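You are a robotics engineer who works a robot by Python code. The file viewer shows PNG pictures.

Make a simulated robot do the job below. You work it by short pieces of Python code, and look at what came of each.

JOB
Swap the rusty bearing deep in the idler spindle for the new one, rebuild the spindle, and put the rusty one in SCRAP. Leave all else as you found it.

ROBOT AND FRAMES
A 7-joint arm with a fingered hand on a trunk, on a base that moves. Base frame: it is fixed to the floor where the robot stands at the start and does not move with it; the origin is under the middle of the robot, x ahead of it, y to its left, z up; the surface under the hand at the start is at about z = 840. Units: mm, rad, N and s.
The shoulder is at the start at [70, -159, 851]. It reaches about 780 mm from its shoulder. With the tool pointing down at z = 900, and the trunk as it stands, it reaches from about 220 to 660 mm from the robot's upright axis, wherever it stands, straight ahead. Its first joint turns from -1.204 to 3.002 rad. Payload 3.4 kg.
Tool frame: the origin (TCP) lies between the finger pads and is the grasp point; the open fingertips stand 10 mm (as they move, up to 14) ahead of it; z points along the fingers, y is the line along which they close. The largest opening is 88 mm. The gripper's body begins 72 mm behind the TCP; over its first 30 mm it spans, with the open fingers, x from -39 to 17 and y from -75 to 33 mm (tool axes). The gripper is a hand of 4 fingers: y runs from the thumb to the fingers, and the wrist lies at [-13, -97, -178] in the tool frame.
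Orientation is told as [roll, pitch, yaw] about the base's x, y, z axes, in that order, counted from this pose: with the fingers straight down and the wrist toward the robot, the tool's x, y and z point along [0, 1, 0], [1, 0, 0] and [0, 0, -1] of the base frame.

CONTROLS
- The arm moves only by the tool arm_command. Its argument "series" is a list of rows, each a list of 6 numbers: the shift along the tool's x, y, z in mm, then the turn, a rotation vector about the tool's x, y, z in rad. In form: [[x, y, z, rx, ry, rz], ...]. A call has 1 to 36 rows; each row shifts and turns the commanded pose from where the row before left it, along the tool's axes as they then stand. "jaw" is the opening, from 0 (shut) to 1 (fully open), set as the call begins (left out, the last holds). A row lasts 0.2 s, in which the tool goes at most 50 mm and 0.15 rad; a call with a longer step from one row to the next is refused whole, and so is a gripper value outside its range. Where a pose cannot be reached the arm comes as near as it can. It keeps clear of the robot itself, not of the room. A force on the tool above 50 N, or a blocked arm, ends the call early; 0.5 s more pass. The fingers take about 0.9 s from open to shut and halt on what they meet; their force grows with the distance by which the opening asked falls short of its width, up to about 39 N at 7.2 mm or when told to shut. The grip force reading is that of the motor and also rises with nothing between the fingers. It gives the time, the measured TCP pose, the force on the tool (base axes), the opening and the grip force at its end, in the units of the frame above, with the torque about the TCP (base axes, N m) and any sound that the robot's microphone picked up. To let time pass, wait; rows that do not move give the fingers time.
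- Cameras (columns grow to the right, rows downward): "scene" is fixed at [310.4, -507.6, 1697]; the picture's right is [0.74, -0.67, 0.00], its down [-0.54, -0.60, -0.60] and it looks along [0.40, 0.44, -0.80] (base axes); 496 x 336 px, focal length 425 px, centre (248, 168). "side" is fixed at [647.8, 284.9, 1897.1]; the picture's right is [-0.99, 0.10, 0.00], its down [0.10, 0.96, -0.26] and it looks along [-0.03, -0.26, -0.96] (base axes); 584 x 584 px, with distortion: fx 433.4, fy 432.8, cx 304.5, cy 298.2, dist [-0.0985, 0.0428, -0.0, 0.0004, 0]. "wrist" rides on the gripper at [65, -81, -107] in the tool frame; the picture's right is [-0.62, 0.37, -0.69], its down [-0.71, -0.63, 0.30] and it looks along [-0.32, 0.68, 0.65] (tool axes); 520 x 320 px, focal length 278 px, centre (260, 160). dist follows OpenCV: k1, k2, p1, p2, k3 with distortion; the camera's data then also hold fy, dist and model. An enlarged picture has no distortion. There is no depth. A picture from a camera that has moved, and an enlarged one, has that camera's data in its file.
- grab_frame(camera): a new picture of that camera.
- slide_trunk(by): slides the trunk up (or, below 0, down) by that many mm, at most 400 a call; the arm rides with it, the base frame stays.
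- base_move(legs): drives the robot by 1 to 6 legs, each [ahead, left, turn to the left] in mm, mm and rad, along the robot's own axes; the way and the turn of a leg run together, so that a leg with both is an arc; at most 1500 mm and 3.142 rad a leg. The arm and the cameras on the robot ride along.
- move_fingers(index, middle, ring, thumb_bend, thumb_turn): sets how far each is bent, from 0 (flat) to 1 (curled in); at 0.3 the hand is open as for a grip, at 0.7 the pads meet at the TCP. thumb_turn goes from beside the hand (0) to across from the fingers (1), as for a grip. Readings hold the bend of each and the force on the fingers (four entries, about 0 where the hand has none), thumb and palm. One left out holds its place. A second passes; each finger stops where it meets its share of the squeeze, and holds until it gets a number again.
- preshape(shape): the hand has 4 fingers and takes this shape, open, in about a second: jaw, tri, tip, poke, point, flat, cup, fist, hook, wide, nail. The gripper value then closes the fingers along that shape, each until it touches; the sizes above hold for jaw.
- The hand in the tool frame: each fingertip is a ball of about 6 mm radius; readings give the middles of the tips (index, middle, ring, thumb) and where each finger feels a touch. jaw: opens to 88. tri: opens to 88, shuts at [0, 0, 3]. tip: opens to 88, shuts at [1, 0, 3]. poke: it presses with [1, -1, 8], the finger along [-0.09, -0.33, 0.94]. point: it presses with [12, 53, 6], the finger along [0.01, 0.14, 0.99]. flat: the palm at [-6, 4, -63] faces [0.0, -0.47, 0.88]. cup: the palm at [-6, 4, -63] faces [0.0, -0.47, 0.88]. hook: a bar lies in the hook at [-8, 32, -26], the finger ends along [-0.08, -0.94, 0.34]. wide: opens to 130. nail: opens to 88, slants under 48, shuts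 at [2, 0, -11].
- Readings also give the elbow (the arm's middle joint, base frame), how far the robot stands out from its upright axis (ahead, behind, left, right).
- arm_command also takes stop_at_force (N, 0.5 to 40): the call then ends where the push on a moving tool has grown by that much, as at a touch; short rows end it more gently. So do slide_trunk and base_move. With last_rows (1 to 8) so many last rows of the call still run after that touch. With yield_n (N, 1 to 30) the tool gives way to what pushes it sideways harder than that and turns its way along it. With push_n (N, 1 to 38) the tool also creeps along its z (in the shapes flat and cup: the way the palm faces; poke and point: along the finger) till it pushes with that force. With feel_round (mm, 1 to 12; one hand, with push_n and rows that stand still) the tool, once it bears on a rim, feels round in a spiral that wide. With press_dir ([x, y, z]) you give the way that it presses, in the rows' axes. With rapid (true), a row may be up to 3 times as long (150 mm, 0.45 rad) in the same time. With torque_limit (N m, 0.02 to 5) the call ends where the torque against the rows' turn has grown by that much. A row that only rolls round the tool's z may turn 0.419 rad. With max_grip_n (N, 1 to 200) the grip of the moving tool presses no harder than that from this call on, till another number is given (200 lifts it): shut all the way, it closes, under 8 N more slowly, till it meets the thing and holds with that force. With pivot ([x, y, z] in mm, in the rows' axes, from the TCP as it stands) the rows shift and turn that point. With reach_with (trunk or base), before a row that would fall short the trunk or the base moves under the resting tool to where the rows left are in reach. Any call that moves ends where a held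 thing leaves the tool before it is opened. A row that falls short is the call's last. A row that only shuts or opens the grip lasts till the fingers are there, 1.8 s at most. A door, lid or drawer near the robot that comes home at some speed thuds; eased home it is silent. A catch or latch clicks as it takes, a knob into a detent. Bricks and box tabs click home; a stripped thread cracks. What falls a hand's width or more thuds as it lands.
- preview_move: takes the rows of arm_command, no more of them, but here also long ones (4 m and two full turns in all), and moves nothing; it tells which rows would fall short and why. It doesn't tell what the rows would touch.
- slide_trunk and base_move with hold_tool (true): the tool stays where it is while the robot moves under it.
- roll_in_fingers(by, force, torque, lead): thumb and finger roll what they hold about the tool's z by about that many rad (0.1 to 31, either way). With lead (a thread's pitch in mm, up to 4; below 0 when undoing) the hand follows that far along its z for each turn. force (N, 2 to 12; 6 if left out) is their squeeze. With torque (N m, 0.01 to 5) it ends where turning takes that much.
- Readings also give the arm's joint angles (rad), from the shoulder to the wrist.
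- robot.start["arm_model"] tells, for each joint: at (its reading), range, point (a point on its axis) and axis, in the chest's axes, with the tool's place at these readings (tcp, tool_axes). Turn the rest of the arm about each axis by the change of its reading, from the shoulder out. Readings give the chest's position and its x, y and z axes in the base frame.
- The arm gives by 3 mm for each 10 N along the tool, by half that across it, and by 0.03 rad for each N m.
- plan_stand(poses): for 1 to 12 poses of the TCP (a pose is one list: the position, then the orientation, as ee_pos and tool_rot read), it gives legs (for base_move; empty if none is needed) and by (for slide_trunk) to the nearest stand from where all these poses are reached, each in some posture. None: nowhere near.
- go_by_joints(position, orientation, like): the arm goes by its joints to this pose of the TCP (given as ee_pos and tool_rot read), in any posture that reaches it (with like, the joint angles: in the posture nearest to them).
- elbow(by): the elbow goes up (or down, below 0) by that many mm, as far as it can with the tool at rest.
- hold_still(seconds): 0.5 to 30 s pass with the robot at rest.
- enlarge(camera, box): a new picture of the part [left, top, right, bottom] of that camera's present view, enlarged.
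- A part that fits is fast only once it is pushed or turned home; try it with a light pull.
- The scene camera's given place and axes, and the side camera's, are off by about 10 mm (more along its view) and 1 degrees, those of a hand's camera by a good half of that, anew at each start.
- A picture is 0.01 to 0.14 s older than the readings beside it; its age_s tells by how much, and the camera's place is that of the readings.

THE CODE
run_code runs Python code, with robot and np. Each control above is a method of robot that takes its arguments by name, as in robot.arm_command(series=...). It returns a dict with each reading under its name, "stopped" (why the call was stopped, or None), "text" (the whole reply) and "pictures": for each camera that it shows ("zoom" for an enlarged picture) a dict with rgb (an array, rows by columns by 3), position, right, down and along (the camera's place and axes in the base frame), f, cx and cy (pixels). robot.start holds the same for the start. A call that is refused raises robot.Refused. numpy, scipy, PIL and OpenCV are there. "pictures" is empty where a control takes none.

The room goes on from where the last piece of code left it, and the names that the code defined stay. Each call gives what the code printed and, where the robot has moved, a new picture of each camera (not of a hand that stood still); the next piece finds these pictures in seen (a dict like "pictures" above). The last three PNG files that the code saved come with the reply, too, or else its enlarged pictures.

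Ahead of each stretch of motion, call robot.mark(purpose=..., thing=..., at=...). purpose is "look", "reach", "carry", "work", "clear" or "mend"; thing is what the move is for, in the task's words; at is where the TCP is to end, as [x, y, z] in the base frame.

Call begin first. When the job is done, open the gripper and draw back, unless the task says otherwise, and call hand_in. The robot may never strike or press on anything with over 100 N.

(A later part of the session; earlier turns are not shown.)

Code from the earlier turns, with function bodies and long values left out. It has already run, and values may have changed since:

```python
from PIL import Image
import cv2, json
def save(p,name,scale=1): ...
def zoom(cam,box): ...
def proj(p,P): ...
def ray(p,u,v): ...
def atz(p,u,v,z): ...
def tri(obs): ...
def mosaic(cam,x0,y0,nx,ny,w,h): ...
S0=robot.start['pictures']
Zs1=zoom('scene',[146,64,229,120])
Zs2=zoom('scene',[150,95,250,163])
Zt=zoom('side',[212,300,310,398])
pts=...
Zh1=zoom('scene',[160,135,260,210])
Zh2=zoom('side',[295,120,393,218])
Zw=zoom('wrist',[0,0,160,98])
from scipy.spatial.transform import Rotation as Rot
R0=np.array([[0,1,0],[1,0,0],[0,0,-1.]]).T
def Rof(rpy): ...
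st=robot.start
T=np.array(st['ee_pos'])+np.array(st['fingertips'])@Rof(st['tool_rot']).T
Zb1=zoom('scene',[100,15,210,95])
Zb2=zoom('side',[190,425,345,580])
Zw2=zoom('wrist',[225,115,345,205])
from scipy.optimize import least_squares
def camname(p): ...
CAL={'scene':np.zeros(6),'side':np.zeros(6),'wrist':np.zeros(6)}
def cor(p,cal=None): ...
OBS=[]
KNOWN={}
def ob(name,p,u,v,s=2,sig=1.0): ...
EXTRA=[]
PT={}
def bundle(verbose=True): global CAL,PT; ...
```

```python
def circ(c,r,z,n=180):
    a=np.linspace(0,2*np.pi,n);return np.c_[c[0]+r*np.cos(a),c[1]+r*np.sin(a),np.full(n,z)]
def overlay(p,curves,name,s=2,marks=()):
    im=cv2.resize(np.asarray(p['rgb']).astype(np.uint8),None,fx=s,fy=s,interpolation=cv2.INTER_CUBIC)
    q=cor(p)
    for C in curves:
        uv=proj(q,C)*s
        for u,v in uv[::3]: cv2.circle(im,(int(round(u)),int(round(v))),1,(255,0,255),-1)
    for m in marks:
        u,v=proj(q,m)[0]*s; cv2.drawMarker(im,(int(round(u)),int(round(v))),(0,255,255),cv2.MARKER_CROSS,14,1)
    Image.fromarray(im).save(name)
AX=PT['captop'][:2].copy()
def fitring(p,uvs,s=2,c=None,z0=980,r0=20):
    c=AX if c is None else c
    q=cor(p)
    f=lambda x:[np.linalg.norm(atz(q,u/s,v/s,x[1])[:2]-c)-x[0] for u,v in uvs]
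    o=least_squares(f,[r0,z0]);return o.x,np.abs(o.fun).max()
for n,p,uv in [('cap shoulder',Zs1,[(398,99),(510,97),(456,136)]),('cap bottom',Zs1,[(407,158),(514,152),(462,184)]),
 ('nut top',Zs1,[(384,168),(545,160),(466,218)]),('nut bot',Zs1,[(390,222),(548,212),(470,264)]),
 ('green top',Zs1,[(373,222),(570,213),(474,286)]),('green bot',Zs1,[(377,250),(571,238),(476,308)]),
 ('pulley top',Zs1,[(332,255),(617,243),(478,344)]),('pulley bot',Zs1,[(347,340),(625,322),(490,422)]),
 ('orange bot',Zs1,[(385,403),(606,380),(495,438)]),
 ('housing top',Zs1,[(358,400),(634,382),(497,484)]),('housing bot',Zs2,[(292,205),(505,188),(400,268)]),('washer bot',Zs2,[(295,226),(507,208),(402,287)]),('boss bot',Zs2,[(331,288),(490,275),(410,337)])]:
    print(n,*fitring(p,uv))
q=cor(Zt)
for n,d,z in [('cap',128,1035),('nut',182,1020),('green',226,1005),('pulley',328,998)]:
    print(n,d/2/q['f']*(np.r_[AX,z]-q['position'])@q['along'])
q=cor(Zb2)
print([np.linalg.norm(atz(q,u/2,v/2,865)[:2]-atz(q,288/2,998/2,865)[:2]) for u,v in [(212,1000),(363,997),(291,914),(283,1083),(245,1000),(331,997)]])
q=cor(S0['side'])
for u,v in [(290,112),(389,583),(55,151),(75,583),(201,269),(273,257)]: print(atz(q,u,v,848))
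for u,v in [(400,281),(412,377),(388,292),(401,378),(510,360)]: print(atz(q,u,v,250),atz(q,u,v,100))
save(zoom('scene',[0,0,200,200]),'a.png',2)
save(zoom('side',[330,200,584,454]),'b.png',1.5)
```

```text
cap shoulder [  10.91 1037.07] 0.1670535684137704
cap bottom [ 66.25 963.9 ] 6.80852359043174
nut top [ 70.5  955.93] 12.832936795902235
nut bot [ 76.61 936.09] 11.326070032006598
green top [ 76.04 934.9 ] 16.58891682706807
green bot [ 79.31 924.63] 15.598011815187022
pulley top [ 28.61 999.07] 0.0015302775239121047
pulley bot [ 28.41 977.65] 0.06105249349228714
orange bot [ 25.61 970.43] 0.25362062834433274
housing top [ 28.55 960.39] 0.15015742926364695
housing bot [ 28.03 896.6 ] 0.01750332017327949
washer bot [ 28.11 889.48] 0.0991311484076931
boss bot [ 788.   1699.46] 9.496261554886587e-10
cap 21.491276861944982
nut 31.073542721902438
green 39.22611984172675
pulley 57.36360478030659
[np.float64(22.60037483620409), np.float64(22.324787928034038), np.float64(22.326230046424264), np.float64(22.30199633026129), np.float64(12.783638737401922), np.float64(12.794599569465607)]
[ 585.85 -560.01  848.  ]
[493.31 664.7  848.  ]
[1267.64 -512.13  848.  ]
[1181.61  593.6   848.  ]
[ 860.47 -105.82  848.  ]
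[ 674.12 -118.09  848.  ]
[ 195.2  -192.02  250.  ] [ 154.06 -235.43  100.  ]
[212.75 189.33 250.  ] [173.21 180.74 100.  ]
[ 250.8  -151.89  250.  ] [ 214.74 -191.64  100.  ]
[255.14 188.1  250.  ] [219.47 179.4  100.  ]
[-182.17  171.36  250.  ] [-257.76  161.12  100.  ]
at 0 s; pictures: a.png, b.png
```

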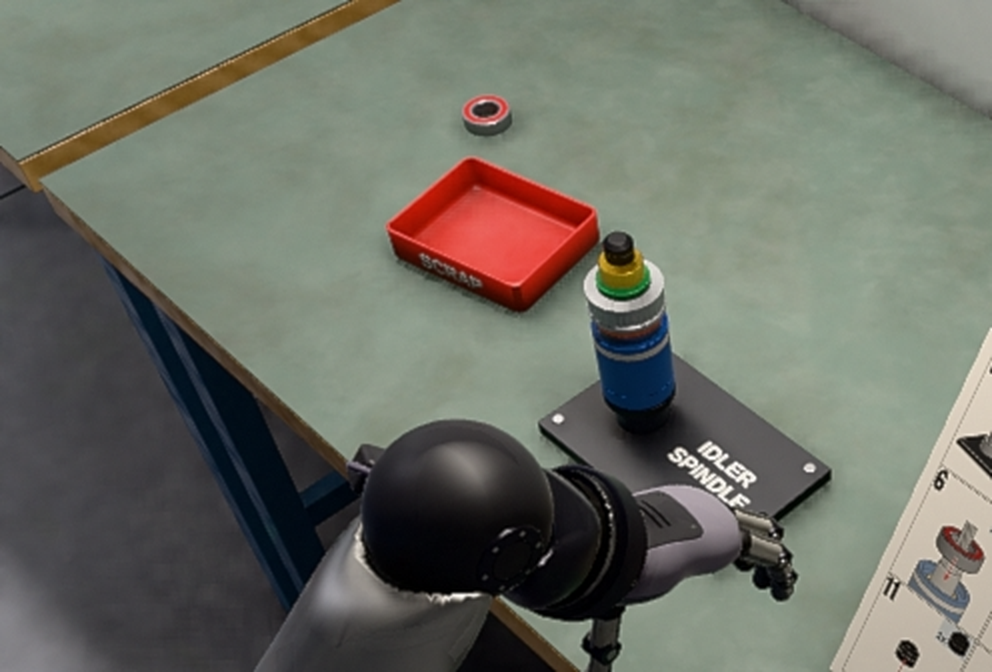

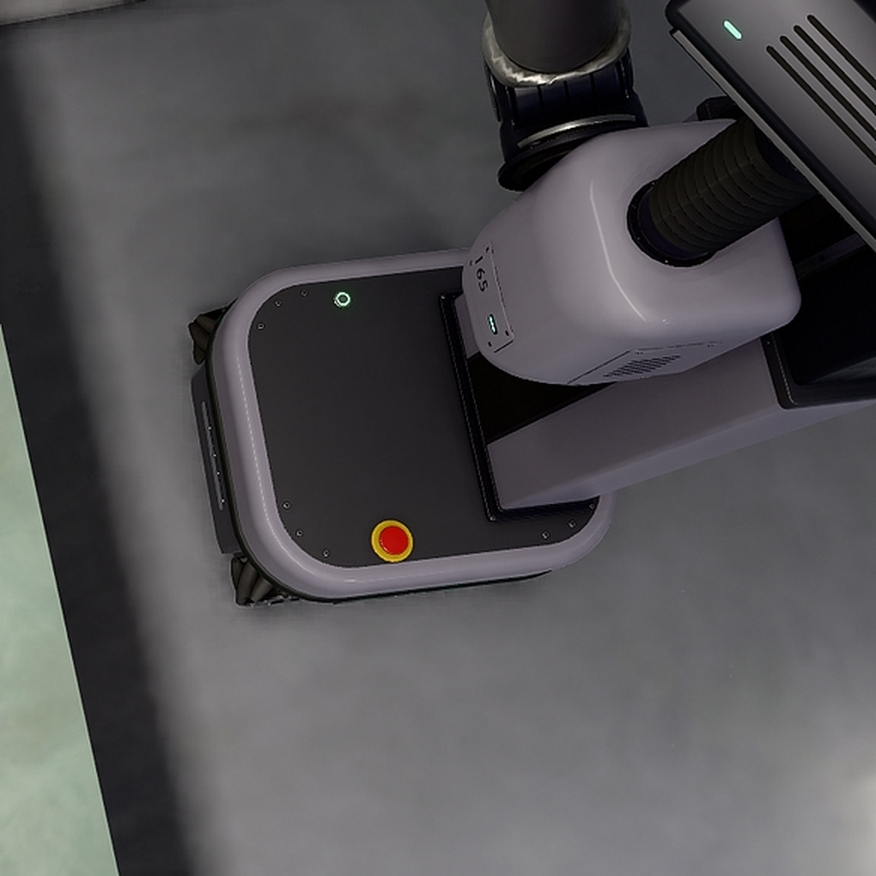

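```python
for n,p,uv,z0,r0 in [('cap bottom',Zs1,[(407,158),(514,152),(462,184)],1022,11),
 ('nut top',Zs1,[(384,168),(545,160),(466,218)],1018,15),('nut bot',Zs1,[(390,222),(548,212),(470,264)],1005,15),
 ('green top',Zs1,[(373,222),(570,213),(474,286)],1005,19),('green bot',Zs1,[(377,250),(571,238),(476,308)],999,19),('boss bot',Zs2,[(331,288),(490,275),(410,337)],865,20)]:
    print(n,*fitring(p,uv,z0=z0,r0=r0))
AM=robot.start['arm_model']
Q0=np.array(AM['at']);RNG=np.array(AM['range']);JP=np.array(AM['point']);JA=np.array(AM['axis']);JA/=np.linalg.norm(JA,axis=1)[:,None]
TCP0=np.array(AM['tcp']);TA0=np.array(AM['tool_axes']).T
def rod(a,t):
    K=np.array([[0,-a[2],a[1]],[a[2],0,-a[0]],[-a[1],a[0],0]]);return np.eye(3)+np.sin(t)*K+(1-np.cos(t))*K@K
def fk(q):
    R=np.eye(3);t=np.zeros(3);pts=[]
    for i in range(7):
        pts.append(R@JP[i]+t)
        Ri=rod(JA[i],q[i]-Q0[i]);t=R@(JP[i]-Ri@JP[i])+t;R=R@Ri
    return R@TCP0+t,R@TA0,np.array(pts)
def Rt(yaw,tilt=0):
    return Rot.from_euler('z',yaw,degrees=True).as_matrix()@Rot.from_euler('x',tilt,degrees=True).as_matrix()@R0
def rpy(R): return Rot.from_matrix(R@R0.T).as_euler('xyz')
print(Rt(0,35))
MID=RNG.mean(1);HALF=(RNG[:,1]-RNG[:,0])/2
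def ik(P,R,chest,hd=0,q0=None):
    Rc=Rot.from_euler('z',hd).as_matrix();Pl=Rc.T@(np.array(P)-chest);Rl=Rc.T@R
    def f(q):
        p,r,_=fk(q);return np.r_[(p-Pl),200*Rot.from_matrix(r@Rl.T).as_rotvec(),3*((q-MID)/HALF)**3]
    s=least_squares(f,np.array([1.0,0.5,0,1.3,0,-.8,0]) if q0 is None else q0,bounds=(RNG[:,0],RNG[:,1]),max_nfev=60)
    return s.x,np.linalg.norm(s.fun[:6]),np.min(np.minimum(s.x-RNG[:,0],RNG[:,1]-s.x))
poses={'cap':([716,160,1070],Rt(0)),'pul':([716,160,990],Rt(0)),'lowb':([716,160,903],Rt(-30,35)),'hi':([716,160,1100],Rt(-30,35)),'tray':([746,412,860],Rt(-30,35)),'new':([839,569,855],Rt(-30,35)),'s1':([600,60,858],Rt(0)),'s2':([590,260,858],Rt(0)),'s3':([590,420,900],Rt(-30,35))}
for chest in ([180,420,1100],[180,480,1100],[180,480,1000],[180,480,1200]):
    print(chest)
    for k,(P,R) in poses.items():
        q,e,m=ik(P,R,np.array(chest,float));print('  ',k,q,round(e,1),round(m,2),fk(q)[2][3]+chest)
print(robot.plan_stand(poses=[list(map(float,P))+rpy(R).tolist() for P,R in poses.values()])['text'])
```

```text
cap bottom [  10.73 1024.78] 0.04539697405887999
nut top [  15.85 1020.48] 0.3926214518427429
nut bot [  15.88 1008.64] 0.11017971134512194
green top [  19.66 1006.19] 0.16349312892412016
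green bot [  19.46 1000.22] 0.012328048195001884
boss bot [ 21.44 862.76] 0.23215795707144338
[[ 0.    1.    0.  ]
 [ 0.82  0.    0.57]
 [ 0.57  0.   -0.82]]
[180, 420, 1100]
   cap [ 2.19  1.16  1.27  1.73 -1.64 -1.25  0.59] 0.1 0.75 [ 366.58   17.08 1173.75]
   pul [ 2.74  0.28 -0.17  1.84  0.02 -0.23 -0.35] 0.0 0.23 [ 380.2   179.5  1335.39]
   lowb [ 2.5   0.37 -0.29  1.97 -0.91  0.45  1.24] 0.0 0.47 [ 426.47  154.09 1290.53]
   hi [ 2.1   1.36  1.42  1.87 -1.69 -1.1   1.3 ] 0.0 0.64 [ 325.24   -5.84 1140.12]
   tray [ 1.87  0.52  0.87  1.88  0.6   0.87 -0.48] 0.0 0.64 [ 497.25  142.19 1158.43]
   new [ 1.47 -0.01  1.33  1.    0.76  0.9  -0.98] 0.0 0.39 [ 526.81  293.38 1065.53]
   s1 [ 2.37  0.16 -0.7   2.08 -1.2   0.72  0.8 ] 0.0 0.43 [ 454.89  199.75 1282.21]
   s2 [ 2.48  0.83  0.26  2.43  0.67  0.78 -1.28] 0.1 0.08 [ 389.79   60.14 1237.01]
   s3 [ 2.07  0.57  0.85  2.49  0.58  1.26 -0.19] 0.1 0.02 [ 475.25  129.01 1202.66]
[180, 480, 1100]
   cap [ 2.6   1.13  0.72  1.63 -1.42 -1.07  0.38] 0.2 0.36 [ 337.22   76.56 1205.92]
   pul [ 2.63  0.14 -0.45  1.73  0.93 -0.45 -1.2 ] 0.1 0.34 [ 406.44  270.95 1328.16]
   lowb [ 2.37  0.24 -0.53  1.84 -1.18  0.7   1.64] 0.0 0.6 [ 455.16  242.18 1274.89]
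   hi [ 2.09  1.43  1.44  1.74 -1.6  -1.09  1.08] 0.0 0.77 [ 309.97   49.09 1130.66]
   tray [ 1.94  0.68  0.78  1.93  0.54  0.76 -0.52] 0.0 0.58 [ 471.3  161.  1163.5]
   new [ 1.57  0.17  1.2   1.21  0.79  0.84 -0.89] 0.0 0.57 [ 529.65  299.96 1088.8 ]
   s1 [ 2.47  0.43 -0.71  1.9   1.65 -0.58 -2.27] 0.2 0.5 [ 419.42  187.67 1279.82]
   s2 [ 2.6   0.23 -0.23  2.39 -0.3   0.46 -0.02] 0.1 0.12 [ 413.47  253.31 1318.36]
   s3 [ 1.94  0.96  0.92  2.51  0.53  1.19 -0.56] 14.3 0.0 [ 422.05  105.36 1149.14]
[180, 480, 1000]
   cap [ 2.45  1.05  1.15  1.38 -1.41 -1.38  0.29] 0.1 0.52 [ 361.84   92.26 1117.34]
   pul [ 2.19  1.21  1.33  1.59 -1.59 -1.3   0.38] 0.0 0.71 [ 354.66   69.74 1066.54]
   lowb [ 2.8   0.47 -0.39  1.85  1.19 -0.31 -0.98] 0.2 0.17 [ 356.95  186.22 1222.02]
   hi [ 2.25  1.26  1.51  1.51 -1.52 -1.31  1.02] 0.0 0.69 [ 339.28   65.02 1070.85]
   tray [ 2.33  0.62  0.64  1.99  0.91  0.66 -0.65] 0.1 0.52 [ 438.02  173.58 1147.15]
   new [ 1.94  0.13  0.97  1.29 -1.95 -0.76  2.23] 0.1 0.53 [ 516.54  310.39 1087.98]
   s1 [ 2.42  0.05 -1.01  1.92  1.56 -0.97 -1.9 ] 0.0 0.45 [ 445.46  284.78 1198.72]
   s2 [ 1.95  1.55  1.33  2.41 -1.96 -1.25  0.93] 0.1 0.1 [ 284.23   43.1  1007.25]
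   s3 [ 2.25  1.02  1.1   2.51  1.06  1.21 -0.8 ] 16.5 0.0 [ 388.32   97.07 1096.42]
[180, 480, 1200]
   cap [ 2.61  0.2  -0.41  1.75  0.93 -0.38 -1.23] 0.1 0.35 [ 409.47  256.24 1422.2 ]
   pul [ 2.5   0.51 -0.18  1.75  0.54 -0.08 -1.08] 0.0 0.47 [ 416.76  181.76 1377.77]
   lowb [ 1.8   1.34  0.78  1.7   0.72  0.23 -1.32] 0.0 0.81 [ 335.18   54.21 1199.57]
   hi [ 2.8   0.5  -0.37  1.85  1.15 -0.28 -0.97] 0.1 0.16 [ 354.29  178.88 1418.65]
   tray [ 1.65  0.6   0.78  1.74  0.24  0.75 -0.31] 0.0 0.77 [ 492.73  180.81 1198.86]
   new [ 1.33  0.08  1.19  0.97  0.59  0.71 -0.82] 0.0 0.48 [ 519.83  326.82 1123.  ]
   s1 [ 2.13  0.55 -0.55  1.76 -1.18  0.65  0.59] 0.1 0.75 [ 458.64  163.65 1301.83]
   s2 [ 2.09  1.12  0.31  2.23  0.29  0.73 -1.35] 0.0 0.28 [ 375.86   74.26 1241.98]
   s3 [ 1.72  0.81  0.7   2.39  0.09  1.21 -0.25] 0.1 0.12 [ 457.43  132.89 1209.97]
legs: [[225.0, 375.0, 0.0], [0.0, 0.0, 0.262]]
by: 0.0
at 0 s; pictures: scene, wrist, side
```

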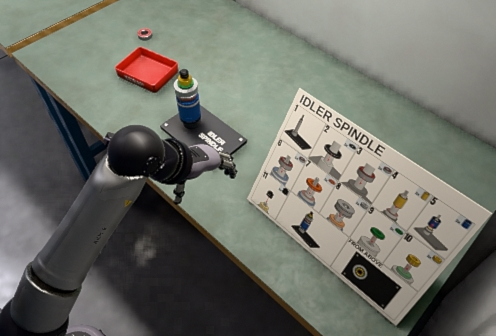

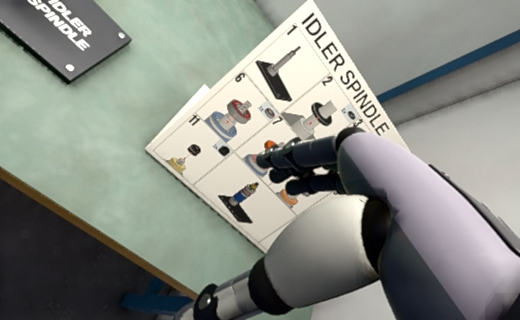

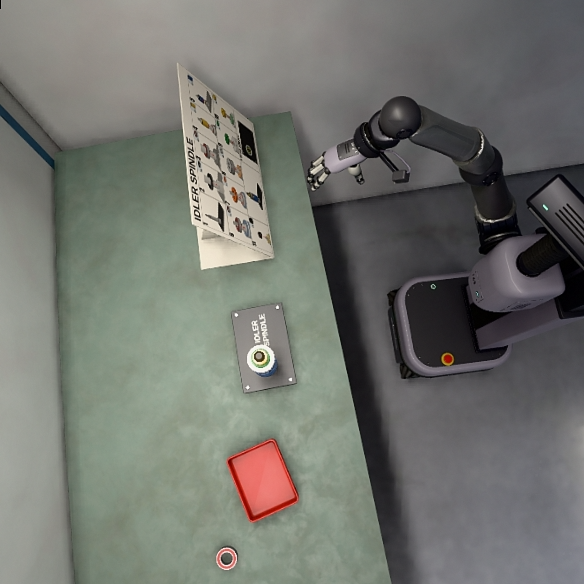

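```python
def jac(q):
    p,R,_=fk(q);J=np.zeros((6,7))
    for i in range(7):
        d=q.copy();d[i]+=1e-5;p2,R2,_=fk(d)
        J[:3,i]=(p2-p)/1e-5;J[3:,i]=200*Rot.from_matrix(R2@R.T).as_rotvec()/1e-5
    return p,R,J
def follow(q,P,R,chest,n=15):
    p0,r0,_=fk(q);rv=Rot.from_matrix(R@r0.T).as_rotvec();mn=9
    for k in range(1,n+1):
        Pk=p0+(np.array(P)-chest-p0)*k/n;Rk=Rot.from_rotvec(rv*k/n).as_matrix()@r0
        for it in range(3):
            p,r,J=jac(q);e=np.r_[Pk-p,200*Rot.from_matrix(Rk@r.T).as_rotvec()]
            Jp=J.T@np.linalg.inv(J@J.T+4*np.eye(6))
            q=q+Jp@e-0.06*(np.eye(7)-Jp@J)@(((q-MID)/HALF)**5)
            q=np.clip(q,RNG[:,0],RNG[:,1])
    p,r,J=jac(q)
    return q,np.linalg.norm(p+chest-P),np.min(np.minimum(q-RNG[:,0],RNG[:,1]-q)),np.linalg.svd(J)[1][-1]
seq=[('cap',[716,160,1070],Rt(0)),('s1',[600,60,858],Rt(0)),('pul',[716,160,990],Rt(0)),('s2',[600,280,858],Rt(0)),('hi',[716,160,1100],Rt(-15,35)),('s3',[610,450,900],Rt(0,35)),('lowb',[716,160,903],Rt(-15,35)),('tray',[746,412,860],Rt(0,35)),('new',[839,569,855],Rt(-15,35)),('lowb',[716,160,903],Rt(-15,35))]
for chest in ([140,430,850],[140,430,920],[140,430,1000],[140,430,1200]):
    chest=np.array(chest,float);q=Q0.copy();print(chest)
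    for k,P,R in seq:
        q,e,m,sv=follow(q,np.array(P,float),R,chest);print('  ',k,q,round(e,1),round(m,2),round(sv),fk(q)[2][3]+chest)
```

```text
[140. 430. 850.]
   cap [ 2.55  0.29  0.31  0.41 -0.36 -1.51 -0.15] 13.3 0.37 17 [ 383.3   200.56 1059.69]
   s1 [ 2.97  0.6  -0.35  1.81 -0.51 -0.73 -0.21] 136.5 0.0 87 [ 275.02  106.42 1068.07]
   pul [ 2.74  0.28  0.01  0.97 -0.17 -1.12 -0.16] 0.0 0.23 55 [ 341.01  196.08 1087.14]
   s2 [ 2.97  0.09  0.03  2.09 -0.2  -0.51  0.15] 100.9 0.0 100 [ 285.94  247.28 1119.93]
   hi [ 2.53  0.37  0.14  0.32  0.08 -1.49  0.24] 6.0 0.28 9 [ 383.09  174.15 1048.9 ]
   s3 [ 2.97  0.33  0.45  1.98 -0.21 -0.37  0.65] 20.0 0.0 92 [ 281.41  193.16 1110.61]
   lowb [ 2.8   0.82  0.3   1.42 -0.52 -0.75  0.41] 0.0 0.16 65 [ 300.12   72.74 1026.95]
   tray [ 2.46  0.45  0.66  1.46 -0.56 -0.51  0.64] 0.0 0.51 66 [ 390.42  166.65 1038.23]
   new [ 2.06 -0.24  0.65  0.5  -0.6  -0.76  1.04] 0.0 0.17 25 [456.19 354.3  957.57]
   lowb [ 2.69  0.98  0.59  1.42 -0.85 -0.86  0.59] 0.0 0.28 61 [305.3   48.63 991.85]
[140. 430. 920.]
   cap [ 2.7   0.4   0.29  0.91 -0.48 -1.2  -0.03] 0.0 0.26 51 [ 345.09  170.16 1144.78]
   s1 [ 2.97  0.64 -0.4   1.9  -0.54 -0.51 -0.22] 94.8 0.0 83 [ 273.26   96.79 1130.93]
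   pul [ 2.79  0.32 -0.01  1.27 -0.21 -0.86 -0.13] 0.0 0.18 71 [ 328.01  185.01 1160.17]
   s2 [ 2.97  0.05  0.01  2.19 -0.19 -0.25  0.16] 43.9 0.0 97 [ 286.08  257.31 1190.62]
   hi [ 2.78  0.45  0.05  0.94  0.06 -1.1   0.18] 0.0 0.18 53 [ 324.55  151.29 1146.88]
   s3 [ 2.93  0.28  0.39  2.11  0.02 -0.13  0.39] 0.0 0.04 99 [ 292.5   206.49 1181.01]
   lowb [ 2.79  0.74  0.07  1.56 -0.21 -0.52  0.14] 0.0 0.17 75 [ 306.97   84.32 1105.77]
   tray [ 2.44  0.35  0.46  1.56 -0.15 -0.28  0.3 ] 0.0 0.52 80 [ 400.82  188.55 1108.93]
   new [ 2.11 -0.33  0.25  0.73 -0.1  -0.49  0.92] 0.0 0.07 44 [ 449.47  368.94 1030.53]
   lowb [ 2.78  0.83  0.17  1.56 -0.45 -0.55  0.31] 0.0 0.19 68 [ 303.81   67.98 1089.41]
[ 140.  430. 1000.]
   cap [ 2.77  0.49  0.23  1.27 -0.57 -0.93  0.07] 0.0 0.2 67 [ 326.52  146.55 1223.26]
   s1 [ 2.97  0.74 -0.4   1.94 -0.75 -0.28 -0.08] 28.2 0.0 66 [ 269.85   74.62 1191.4 ]
   pul [ 2.76  0.44  0.06  1.49 -0.46 -0.64  0.03] 0.0 0.21 74 [ 331.31  155.2  1225.4 ]
   s2 [ 2.86 -0.01 -0.02  2.26 -0.4   0.05  0.39] 0.0 0.11 78 [ 314.93  273.37 1261.14]
   hi [ 2.84  0.66  0.18  1.29 -0.25 -0.84  0.28] 0.0 0.13 67 [ 302.86  104.96 1206.49]
   s3 [ 2.74  0.25  0.37  2.19 -0.26  0.14  0.59] 0.0 0.23 81 [ 341.9   211.98 1241.18]
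   lowb [ 2.64  0.92  0.17  1.64 -0.51 -0.36  0.27] 0.0 0.33 63 [ 317.78   53.26 1140.08]
   tray [ 2.26  0.4   0.51  1.6  -0.43 -0.12  0.45] 0.0 0.71 63 [ 428.81  176.06 1148.08]
   new [ 1.98 -0.33  0.24  0.79 -0.2  -0.32  0.99] 0.0 0.07 49 [ 460.74  370.07 1080.21]
   lowb [ 2.63  0.96  0.22  1.64 -0.64 -0.39  0.36] 0.0 0.34 57 [ 315.45   46.88 1131.45]
[ 140.  430. 1200.]
   cap [ 2.58  0.49  0.04  1.65 -0.7  -0.32  0.22] 0.0 0.39 62 [ 364.91  140.73 1394.61]
   s1 [ 2.24  0.75 -0.24  1.78 -0.88  0.3   0.11] 0.0 0.73 42 [ 384.06   76.64 1302.66]
   pul [ 2.39  0.44 -0.01  1.65 -0.7  -0.1   0.26] 0.0 0.58 54 [ 402.62  152.2  1366.12]
   s2 [ 2.13 -0.14 -0.09  2.09 -0.14  0.61  0.26] 0.0 0.26 79 [ 459.88  307.8  1323.47]
   hi [ 2.63  0.93  0.19  1.64 -0.54 -0.36  0.29] 0.0 0.34 61 [ 317.81   51.11 1336.62]
   s3 [ 2.05  0.21  0.35  2.03 -0.3   0.61  0.36] 0.0 0.48 74 [ 466.1   222.88 1304.62]
   lowb [ 1.71  1.12  0.85  1.49 -0.99 -0.14  0.36] 0.0 1.02 22 [ 351.44   29.26 1200.99]
   tray [ 1.69  0.37  0.61  1.34 -0.8   0.13  0.58] 0.0 0.77 33 [ 477.41  186.73 1208.15]
   new [ 2.97 -0.12 -2.25  0.86 -2.86 -2.01  1.5 ] 1141.3 0.0 56 [ 240.41  283.43 1479.69]
   lowb [ 0.42  0.15 -2.57  1.5  -2.56 -1.38  0.01] 34.0 0.0 101 [344.12 213.35 960.64]
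at 0 s; pictures: none, as the robot has not moved
```

```python
LOG=[]
def show(r):
    global ST
    ST=r;LOG.append({k:v for k,v in r.items() if k!='pictures'})
    print('t',r.get('time'),'stop:',r['stopped'],'| pos',r['ee_pos'],'rot',r['tool_rot'],'F',r['contact_force'],'M',r['moment'],'open',r['opening'],'grip',r['grasp_force'])
    return r
robot.mark(purpose='reach',thing='black cap of the idler spindle',at=[716,160,1034])
r=show(robot.slide_trunk(by=210,hold_tool=True))
r=show(robot.base_move(legs=[[160,430,0]]))
print(r['text'])
```

```text
t 3.6 stop: None | pos [525.0, -163.3, 1109.7] rot [0.003, 0.001, -0.002] F [-0.5, 0.3, 0.4] M [0.03, 0.0, 0.02] open 87.4 grip 0.0
t 6.5 stop: None | pos [681.0, 264.4, 1110.1] rot [0.003, 0.001, 0.0] F [-0.9, 0.2, -1.5] M [0.02, -0.02, 0.0] open 87.4 grip 0.1
time: 6.5
ee_pos: [681.0, 264.4, 1110.1]
tool_rot: [0.003, 0.001, 0.0]
contact_force: [-0.9, 0.2, -1.5]
moment: [0.02, -0.02, 0.0]
opening: 87.4
grasp_force: 0.1
shape: jaw
bend: [0.3, 0.3, 0.3, 0.3, 0.97]
finger forces: [0.1, 0.0, 0.0, 0.1, 0.1, 0.0]
fingertips: [[5.2, 48.6, 1.8], [-9.6, 50.0, 3.1], [-22.8, 49.8, 0.1], [-0.1, -49.8, 0.7]]
joint angles: [2.955, 0.38, 0.293, 1.681, -0.688, -0.794, 0.445]
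elbow: [302.5, 173.2, 1311.3]
trunk travel left (down, up): [-683.0, 157.0]
robot x, y, heading: [157.6, 426.1, 0.004]
stands out: [588.0, 242.0, 254.0, 325.0]
chest position: [157.8, 424.6, 1059.7]
chest axes: [[1.0, 0.003, 0.0], [-0.003, 1.0, 0.0018], [0.0001, -0.0018, 1.0]]
at 6 s; pictures: scene, wrist, side
```

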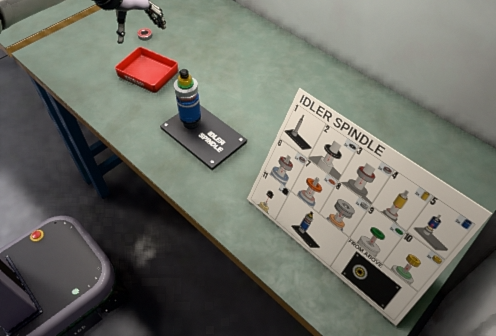

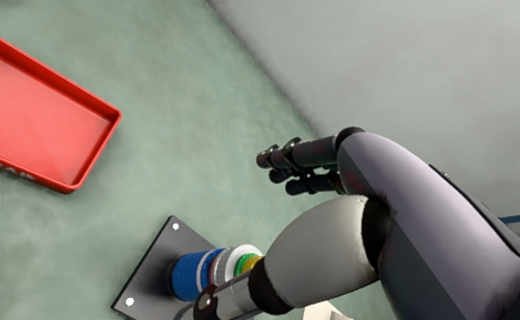

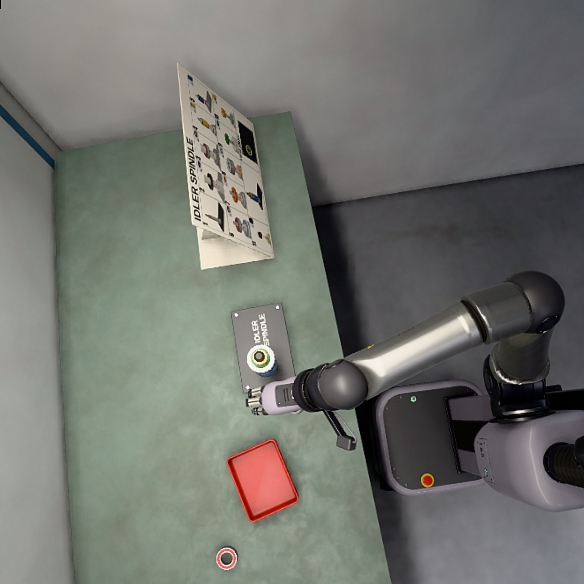

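```python
def tipsW(r): return np.array(r['ee_pos'])+np.array(r['fingertips'])@Rof(r['tool_rot']).T
T1=tipsW(ST)
W1=zoom('wrist',[100,205,287,320]);H1=zoom('scene',[100,0,183,56]);H2=zoom('side',[235,350,333,448]);W1b=zoom('wrist',[0,95,190,212])
overlay(W1,[circ(AX,28.6,999),circ(AX,28.5,960.4)],'a.png',2,marks=[PT['bNL'],T1[3]])
overlay(H1,[],'b.png',2,marks=T1)
off=[Rof(st['tool_rot']).T@(PT[k]-st['ee_pos']) for k in('scr1','scr2')]
overlay(H2,[],'c.png',2,marks=[np.array(ST['ee_pos'])+Rof(ST['tool_rot'])@o for o in off]+list(T1))
```

```text
at 6 s; pictures: a.png, b.png, c.png
```

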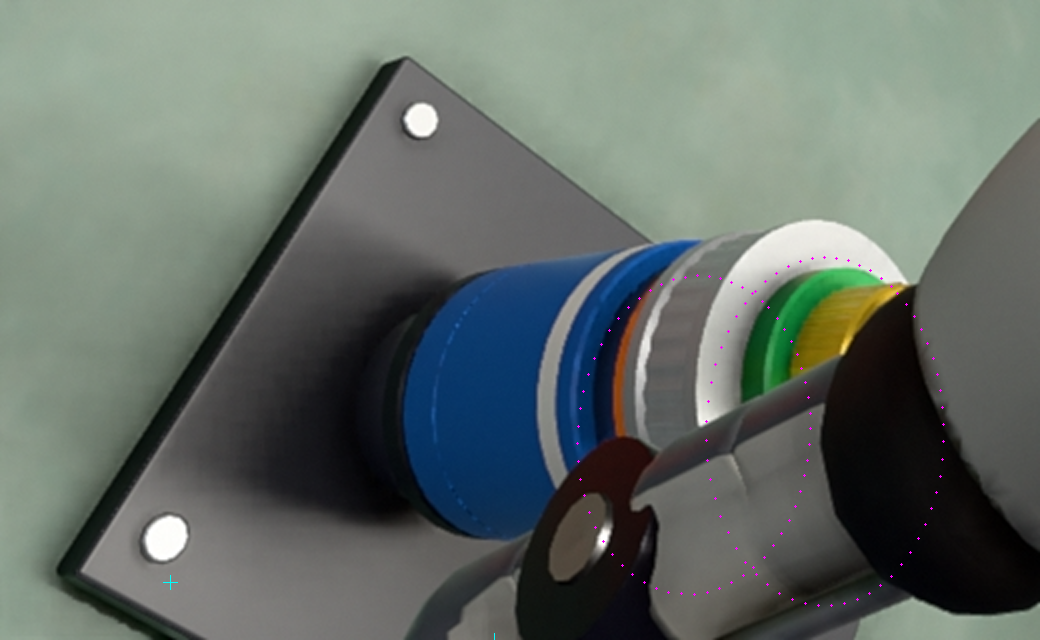

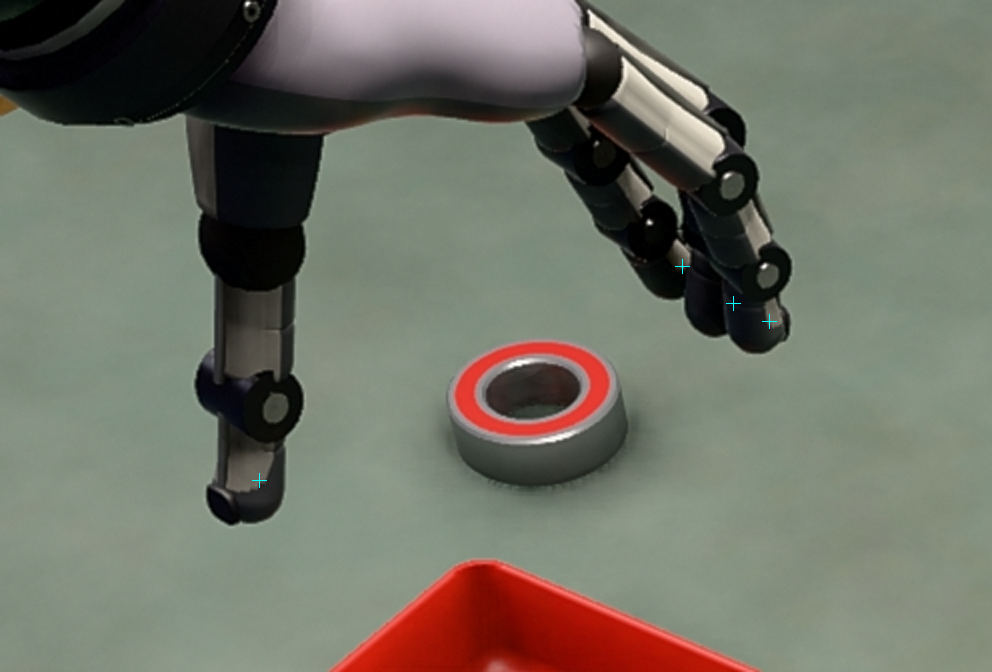

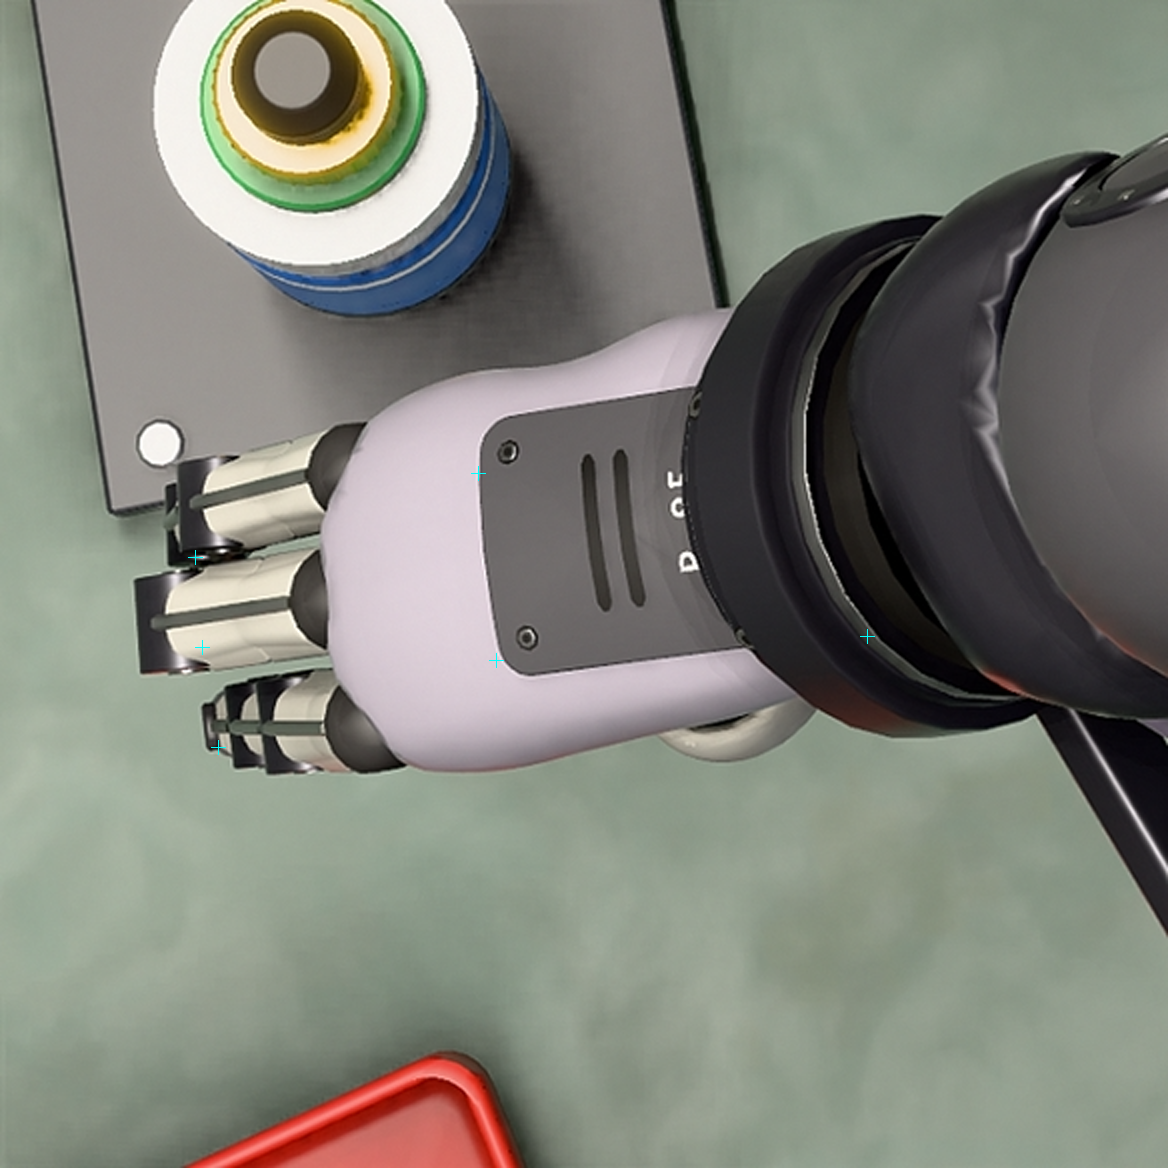

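```python
def handlink(n,base,r):
    p1,R1=np.array(r['ee_pos']),Rof(r['tool_rot']);p0,Ra=np.array(st['ee_pos']),Rof(st['tool_rot'])
    PT[n]=p1+R1@Ra.T@(PT[base]-p0)
    EXTRA.append(lambda P:(P[n]-(p1+R1@Ra.T@(P[base]-p0)))/0.4)
ob('scr1_1',H2,508,452);ob('scr2_1',H2,526,637);handlink('scr1_1','scr1',ST);handlink('scr2_1','scr2',ST)
ob('bNL',W1,165,538);ob('bFL',W1,420,120);ob('bFL',Zt,428,1039);ob('cNL',W1,81,573,sig=2);ob('cFL',W1,408,57,sig=2);ob('cFL',Zt,378,1107,sig=1.5)
EXTRA.append(lambda P:[(P['bFL'][2]-P['bNL'][2])/.2,(P['cFL'][2]-P['cNL'][2])/.2])
for n,t in zip(['i1','m1','r1','t1'],T1): KNOWN[n]=(t,0.7)
ob('r1',H1,756,323,sig=2);ob('m1',H1,714,307,sig=3);ob('i1',H1,668,270,sig=3);ob('t1',H1,252,492,sig=3)
bundle()
AX=PT['captop'][:2].copy()
overlay(W1,[circ(AX,28.6,PT['pulleytop'][2]),circ(AX,28.5,PT['pulleytop'][2]-38.6)],'a.png',2,marks=[PT['bNL'],T1[3]])
overlay(W1b,[],'b.png',2,marks=[PT[k] for k in('tNR','tFR')])
```

```text
scene [  1.46   0.83 -12.61] [-0.11  0.32 -0.2 ]
side [-1.23 -2.98 -4.82] [-0.33  0.6   0.55]
wrist [ 5.62 -8.58 -5.49] [-0.58  0.35  0.12]
bFL [768.17 209.02 858.64] [1.09 0.99 1.02]
bFR [780.93  29.14 858.63] [1.17 0.99 1.  ]
bNL [664.69 201.33 858.64] [1.02 0.91 1.  ]
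bNR [677.48  21.48 858.61] [1.08 0.95 1.  ]
bdBL [ 673.28 -114.68  847.99] [1.77 1.36 2.83]
bdTL [ 823.57 -106.47 1106.13] [1.88 1.38 1.83]
bdTR [ 845.64 -522.7  1106.23] [2.35 2.24 1.96]
cFL [779.51 220.87 856.12] [1.2  1.07 1.14]
cFR [793.68  18.68 856.12] [1.26 1.05 1.12]
cNL [651.66 211.45 856.12] [1.07 0.99 1.12]
cNR [666.03   9.52 856.13] [1.14 1.   1.12]
captop [ 719.86  161.94 1037.78] [0.64 0.67 0.87]
i0 [ 572.24 -156.53 1108.87] [0.56 0.55 0.62]
i1 [ 729.64  269.63 1108.33] [0.63 0.66 0.64]
m0 [ 573.12 -171.39 1107.72] [0.61 0.56 0.61]
m1 [ 730.84  254.97 1107.02] [0.64 0.67 0.64]
newb [849.7  579.33 856.5 ] [1.51 2.06 2.42]
pulleytop [719.78 161.99 994.61] [0.7  0.69 1.25]
r0 [ 573.32 -184.85 1111.06] [0.58 0.58 0.62]
r1 [ 731.01  241.67 1110.13] [0.6  0.64 0.63]
scr1 [ 524.27 -185.71 1207.68] [0.71 0.79 1.08]
scr1_1 [ 681.8   240.24 1206.73] [0.74 0.83 1.15]
scr2 [ 524.36 -161.29 1207.84] [0.71 0.8  1.07]
scr2_1 [ 681.84  264.65 1206.93] [0.74 0.82 1.14]
t0 [ 473.54 -161.57 1110.12] [0.6  0.63 0.68]
t1 [ 631.28  264.09 1109.22] [0.63 0.67 0.66]
tFL [785.53 502.22 876.78] [1.5  1.81 1.85]
tFR [826.36 367.36 876.8 ] [1.57 1.57 1.85]
tNL [679.45 470.86 876.78] [1.37 1.71 1.85]
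tNR [719.31 334.41 876.79] [1.42 1.49 1.84]
[]
at 6 s; pictures: a.png, b.png
```

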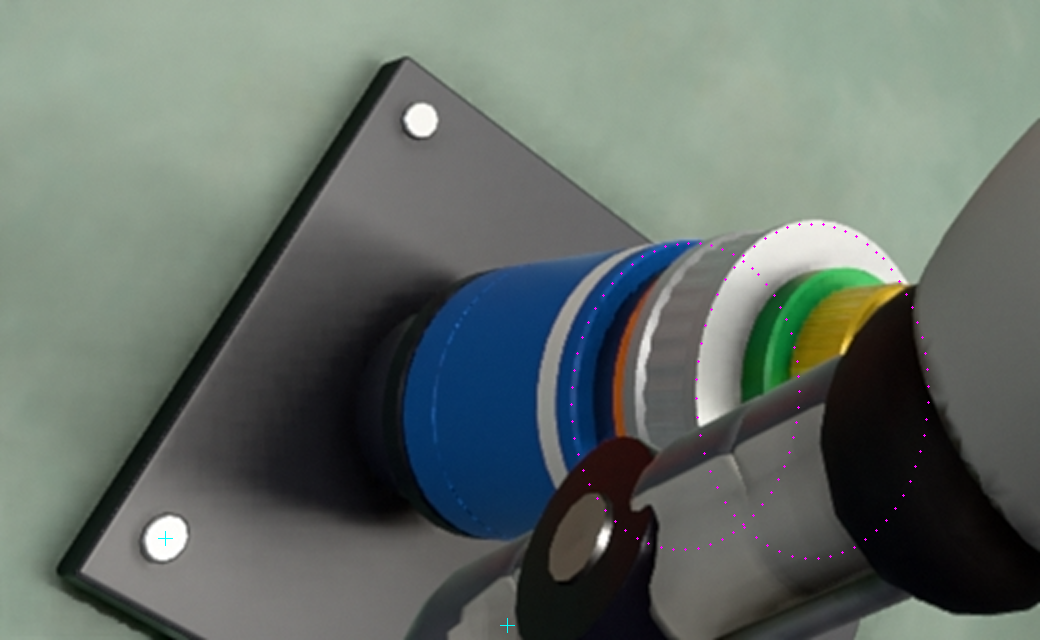

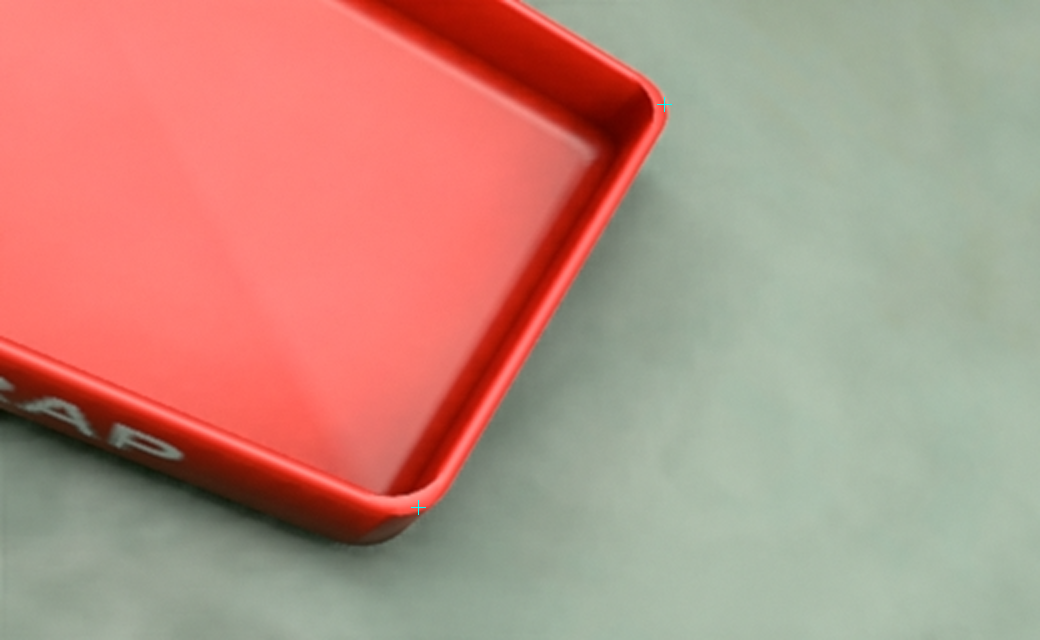

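```python
from scipy.spatial.transform import Slerp
def cur(): return np.array(ST['ee_pos'],float),Rof(ST['tool_rot'])
def rows_from(poses,start=None):
    p,R=start or cur();rows=[]
    for P,Rn in poses:
        rows.append([float(x) for x in np.r_[R.T@(P-p),Rot.from_matrix(R.T@Rn).as_rotvec()]]);p,R=np.array(P,float),Rn
    return rows
def path(wps,v=40,w=0.12,acc=14,blend=25,vend=None):
    # wps: list of (pos,R or None); rounded corners, eased ends
    p,R=cur();Ps=[p];Rs=[R]
    for P,Rn in wps:
        Ps.append(np.array(P,float));Rs.append(Rs[-1] if Rn is None else Rn)
    L=[max(np.linalg.norm(Ps[i+1]-Ps[i]),np.linalg.norm(Rot.from_matrix(Rs[i].T@Rs[i+1]).as_rotvec())*v/w,1e-3) for i in range(len(wps))]
    S=np.r_[0,np.cumsum(L)];sl=Slerp(S,Rot.from_matrix(Rs));Ps=np.array(Ps)
    lin=lambda s:np.array([np.interp(s,S,Ps[:,k]) for k in range(3)])
    def at(s):
        for i in range(1,len(S)-1):
            b=min(blend,L[i-1]/2,L[i]/2)
            if b>0 and abs(s-S[i])<b:
                t=(s-S[i]+b)/(2*b);return (1-t)**2*lin(S[i]-b)+2*t*(1-t)*Ps[i]+t*t*lin(S[i]+b)
        return lin(s)
    tot=S[-1];n=1
    while True:
        sp=np.array([min(v,acc*(k+.7),(vend or acc*.6)+acc*(n-1-k)) for k in range(n)])
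        if sp.sum()>=tot: break
        n+=1
    ss=np.minimum(np.cumsum(sp)*tot/sp.sum(),tot)
    return [(at(s),sl(s).as_matrix()) for s in ss]
def go(wps,jaw=None,check=True,**kw):
    pk={k:kw.pop(k) for k in('v','w','acc','blend','vend') if k in kw}
    rows=rows_from(path(wps,**pk))
    assert len(rows)<=36,len(rows)
    if check:
        t=robot.preview_move(series=rows)['text']
        if 'short' in t and 'no row' not in t.lower() and 'none' not in t.lower(): print('PREVIEW:',t)
    if jaw is not None: kw['jaw']=float(jaw)
    r=show(robot.arm_command(series=rows,**kw))
    return r
rows=rows_from(path([([719.8,162,1066],Rt(0))]))
print(np.array(rows)); print(robot.preview_move(series=rows))
r=show(robot.preshape(shape='tip'));print(r['text'])
```

```text
[[ -7.25   2.75   3.09  -0.    -0.    -0.  ]
 [-17.6    6.67   7.52  -0.    -0.    -0.  ]
 [-27.95  10.59  11.96  -0.    -0.    -0.  ]
 [-26.91  10.2   11.54  -0.    -0.    -0.  ]
 [-16.55   6.27   7.11  -0.    -0.    -0.  ]
 [ -6.21   2.35   2.67  -0.    -0.    -0.  ]]
{'stopped': None, 'text': 'every row is in reach\nfingertips at the last pose, as now bent (base frame): [[770.0, 169.0, 1065.0], [771.0, 155.0, 1064.0], [771.0, 141.0, 1067.0], [671.0, 164.0, 1066.0]]', 'every row is in reach': '', 'fingertips at the last pose, as now bent (base frame)': [[770.0, 169.0, 1065.0], [771.0, 155.0, 1064.0], [771.0, 141.0, 1067.0], [671.0, 164.0, 1066.0]], 'pictures': {}}
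t 7.4 stop: None | pos [682.0, 264.9, 1111.6] rot [0.003, 0.001, 0.0] F [0.1, -0.9, -0.5] M [0.0, 0.03, -0.02] open 85.3 grip 0.0
time: 7.4
ee_pos: [682.0, 264.9, 1111.6]
tool_rot: [0.003, 0.001, 0.0]
contact_force: [0.1, -0.9, -0.5]
moment: [0.0, 0.03, -0.02]
opening: 85.3
grasp_force: 0.0
shape: tip
bend: [0.31, 0.92, 0.93, 0.33, 0.97]
finger forces: [0.1, 0.0, 0.0, 0.0, 0.0, 0.0]
fingertips: [[-0.4, 47.9, 2.2], [-6.7, -2.8, -37.8], [-20.8, -6.1, -43.0], [-0.1, -49.8, 0.7]]
joint angles: [2.957, 0.38, 0.293, 1.681, -0.688, -0.794, 0.445]
elbow: [302.5, 173.2, 1311.3]
trunk travel left (down, up): [-683.0, 157.0]
robot x, y, heading: [157.5, 426.2, 0.004]
stands out: [580.0, 242.0, 254.0, 324.0]
chest position: [158.5, 425.9, 1060.3]
chest axes: [[1.0, 0.003, -0.0003], [-0.003, 1.0, 0.0011], [0.0003, -0.0011, 1.0]]
at 7 s; pictures: scene, wrist, side
```

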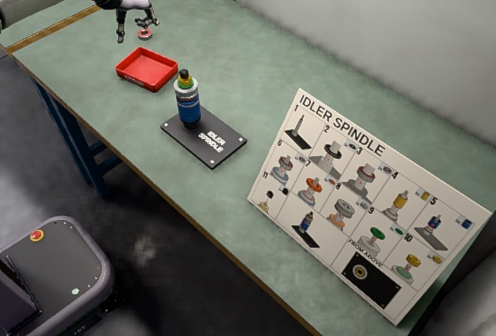

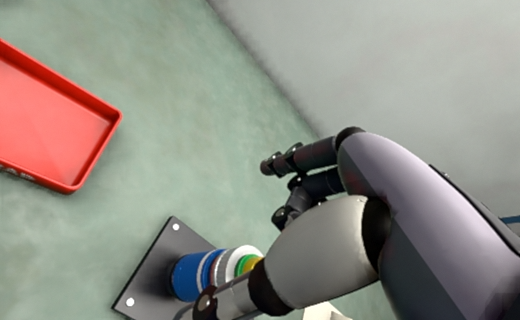

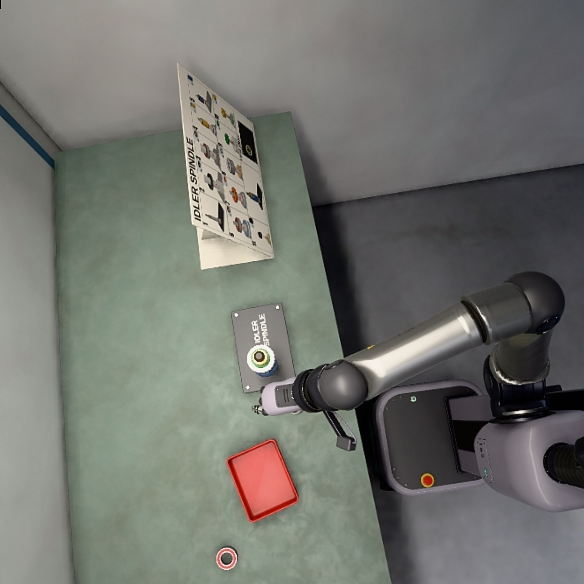

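```python
def go(wps,jaw=None,**kw):
    pk={k:kw.pop(k) for k in('v','w','acc','blend','vend') if k in kw}
    rows=rows_from(path(wps,**pk))
    assert len(rows)<=36,len(rows)
    t=robot.preview_move(series=rows)['text']
    if 'every row is in reach' not in t: raise RuntimeError(t)
    if jaw is not None: kw['jaw']=float(jaw)
    r=show(robot.arm_command(series=rows,**kw))
    print('   q',r['joint angles'],'tips',r['fingertips'][0],r['fingertips'][3],'ff',r['finger forces'])
    ex=[l for l in r['text'].split('\n') if l.split(':')[0] not in STD]
    if ex: print('   ',ex)
    return r
STD={'time','ee_pos','tool_rot','contact_force','moment','opening','grasp_force','shape','bend','finger forces','fingertips','joint angles','elbow','trunk travel left (down, up)','robot x, y, heading','stands out','chest position','chest axes'}
r=go([([719.8,162,1060],Rt(0))],jaw=42/88)
def boxat(cam,P,w):
    p=cor(robot.grab_frame(camera=cam)['pictures'][cam]);u,v=proj(p,P)[0];H,W=p['rgb'].shape[:2];h=w*H/W
    l=int(round(min(max(u-w/2,0),W-w)));t=int(round(min(max(v-h/2,0),H-h)))
    return [l,t,l+int(w),t+int(round(h))]
def look(cam,P,w): return zoom(cam,boxat(cam,P,w))
T2=tipsW(ST)
W2=look('wrist',[720,162,1030],180);H3=look('scene',[720,162,1075],110)
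overlay(W2,[circ(AX,28.8,PT['pulleytop'][2])],'a.png',2,marks=[PT['captop']]+list(T2))
overlay(H3,[],'b.png',2,marks=T2)
```

```text
t 9.8 stop: None | pos [720.1, 164.0, 1059.8] rot [0.003, 0.001, 0.0] F [0.0, -0.3, 0.3] M [0.02, 0.02, 0.0] open 41.1 grip 0.1
   q [2.806, 0.562, 0.187, 1.548, -0.74, -0.723, 0.222] tips [0.0, 26.2, 2.6] [-0.6, -27.2, 1.4] ff [0.0, 0.0, 0.0, 0.0, 0.0, 0.0]
    ["joints allow a turn about the tool's z of: [2.269, -1.571]"]
at 10 s; pictures: scene, wrist, side, a.png, b.png
```

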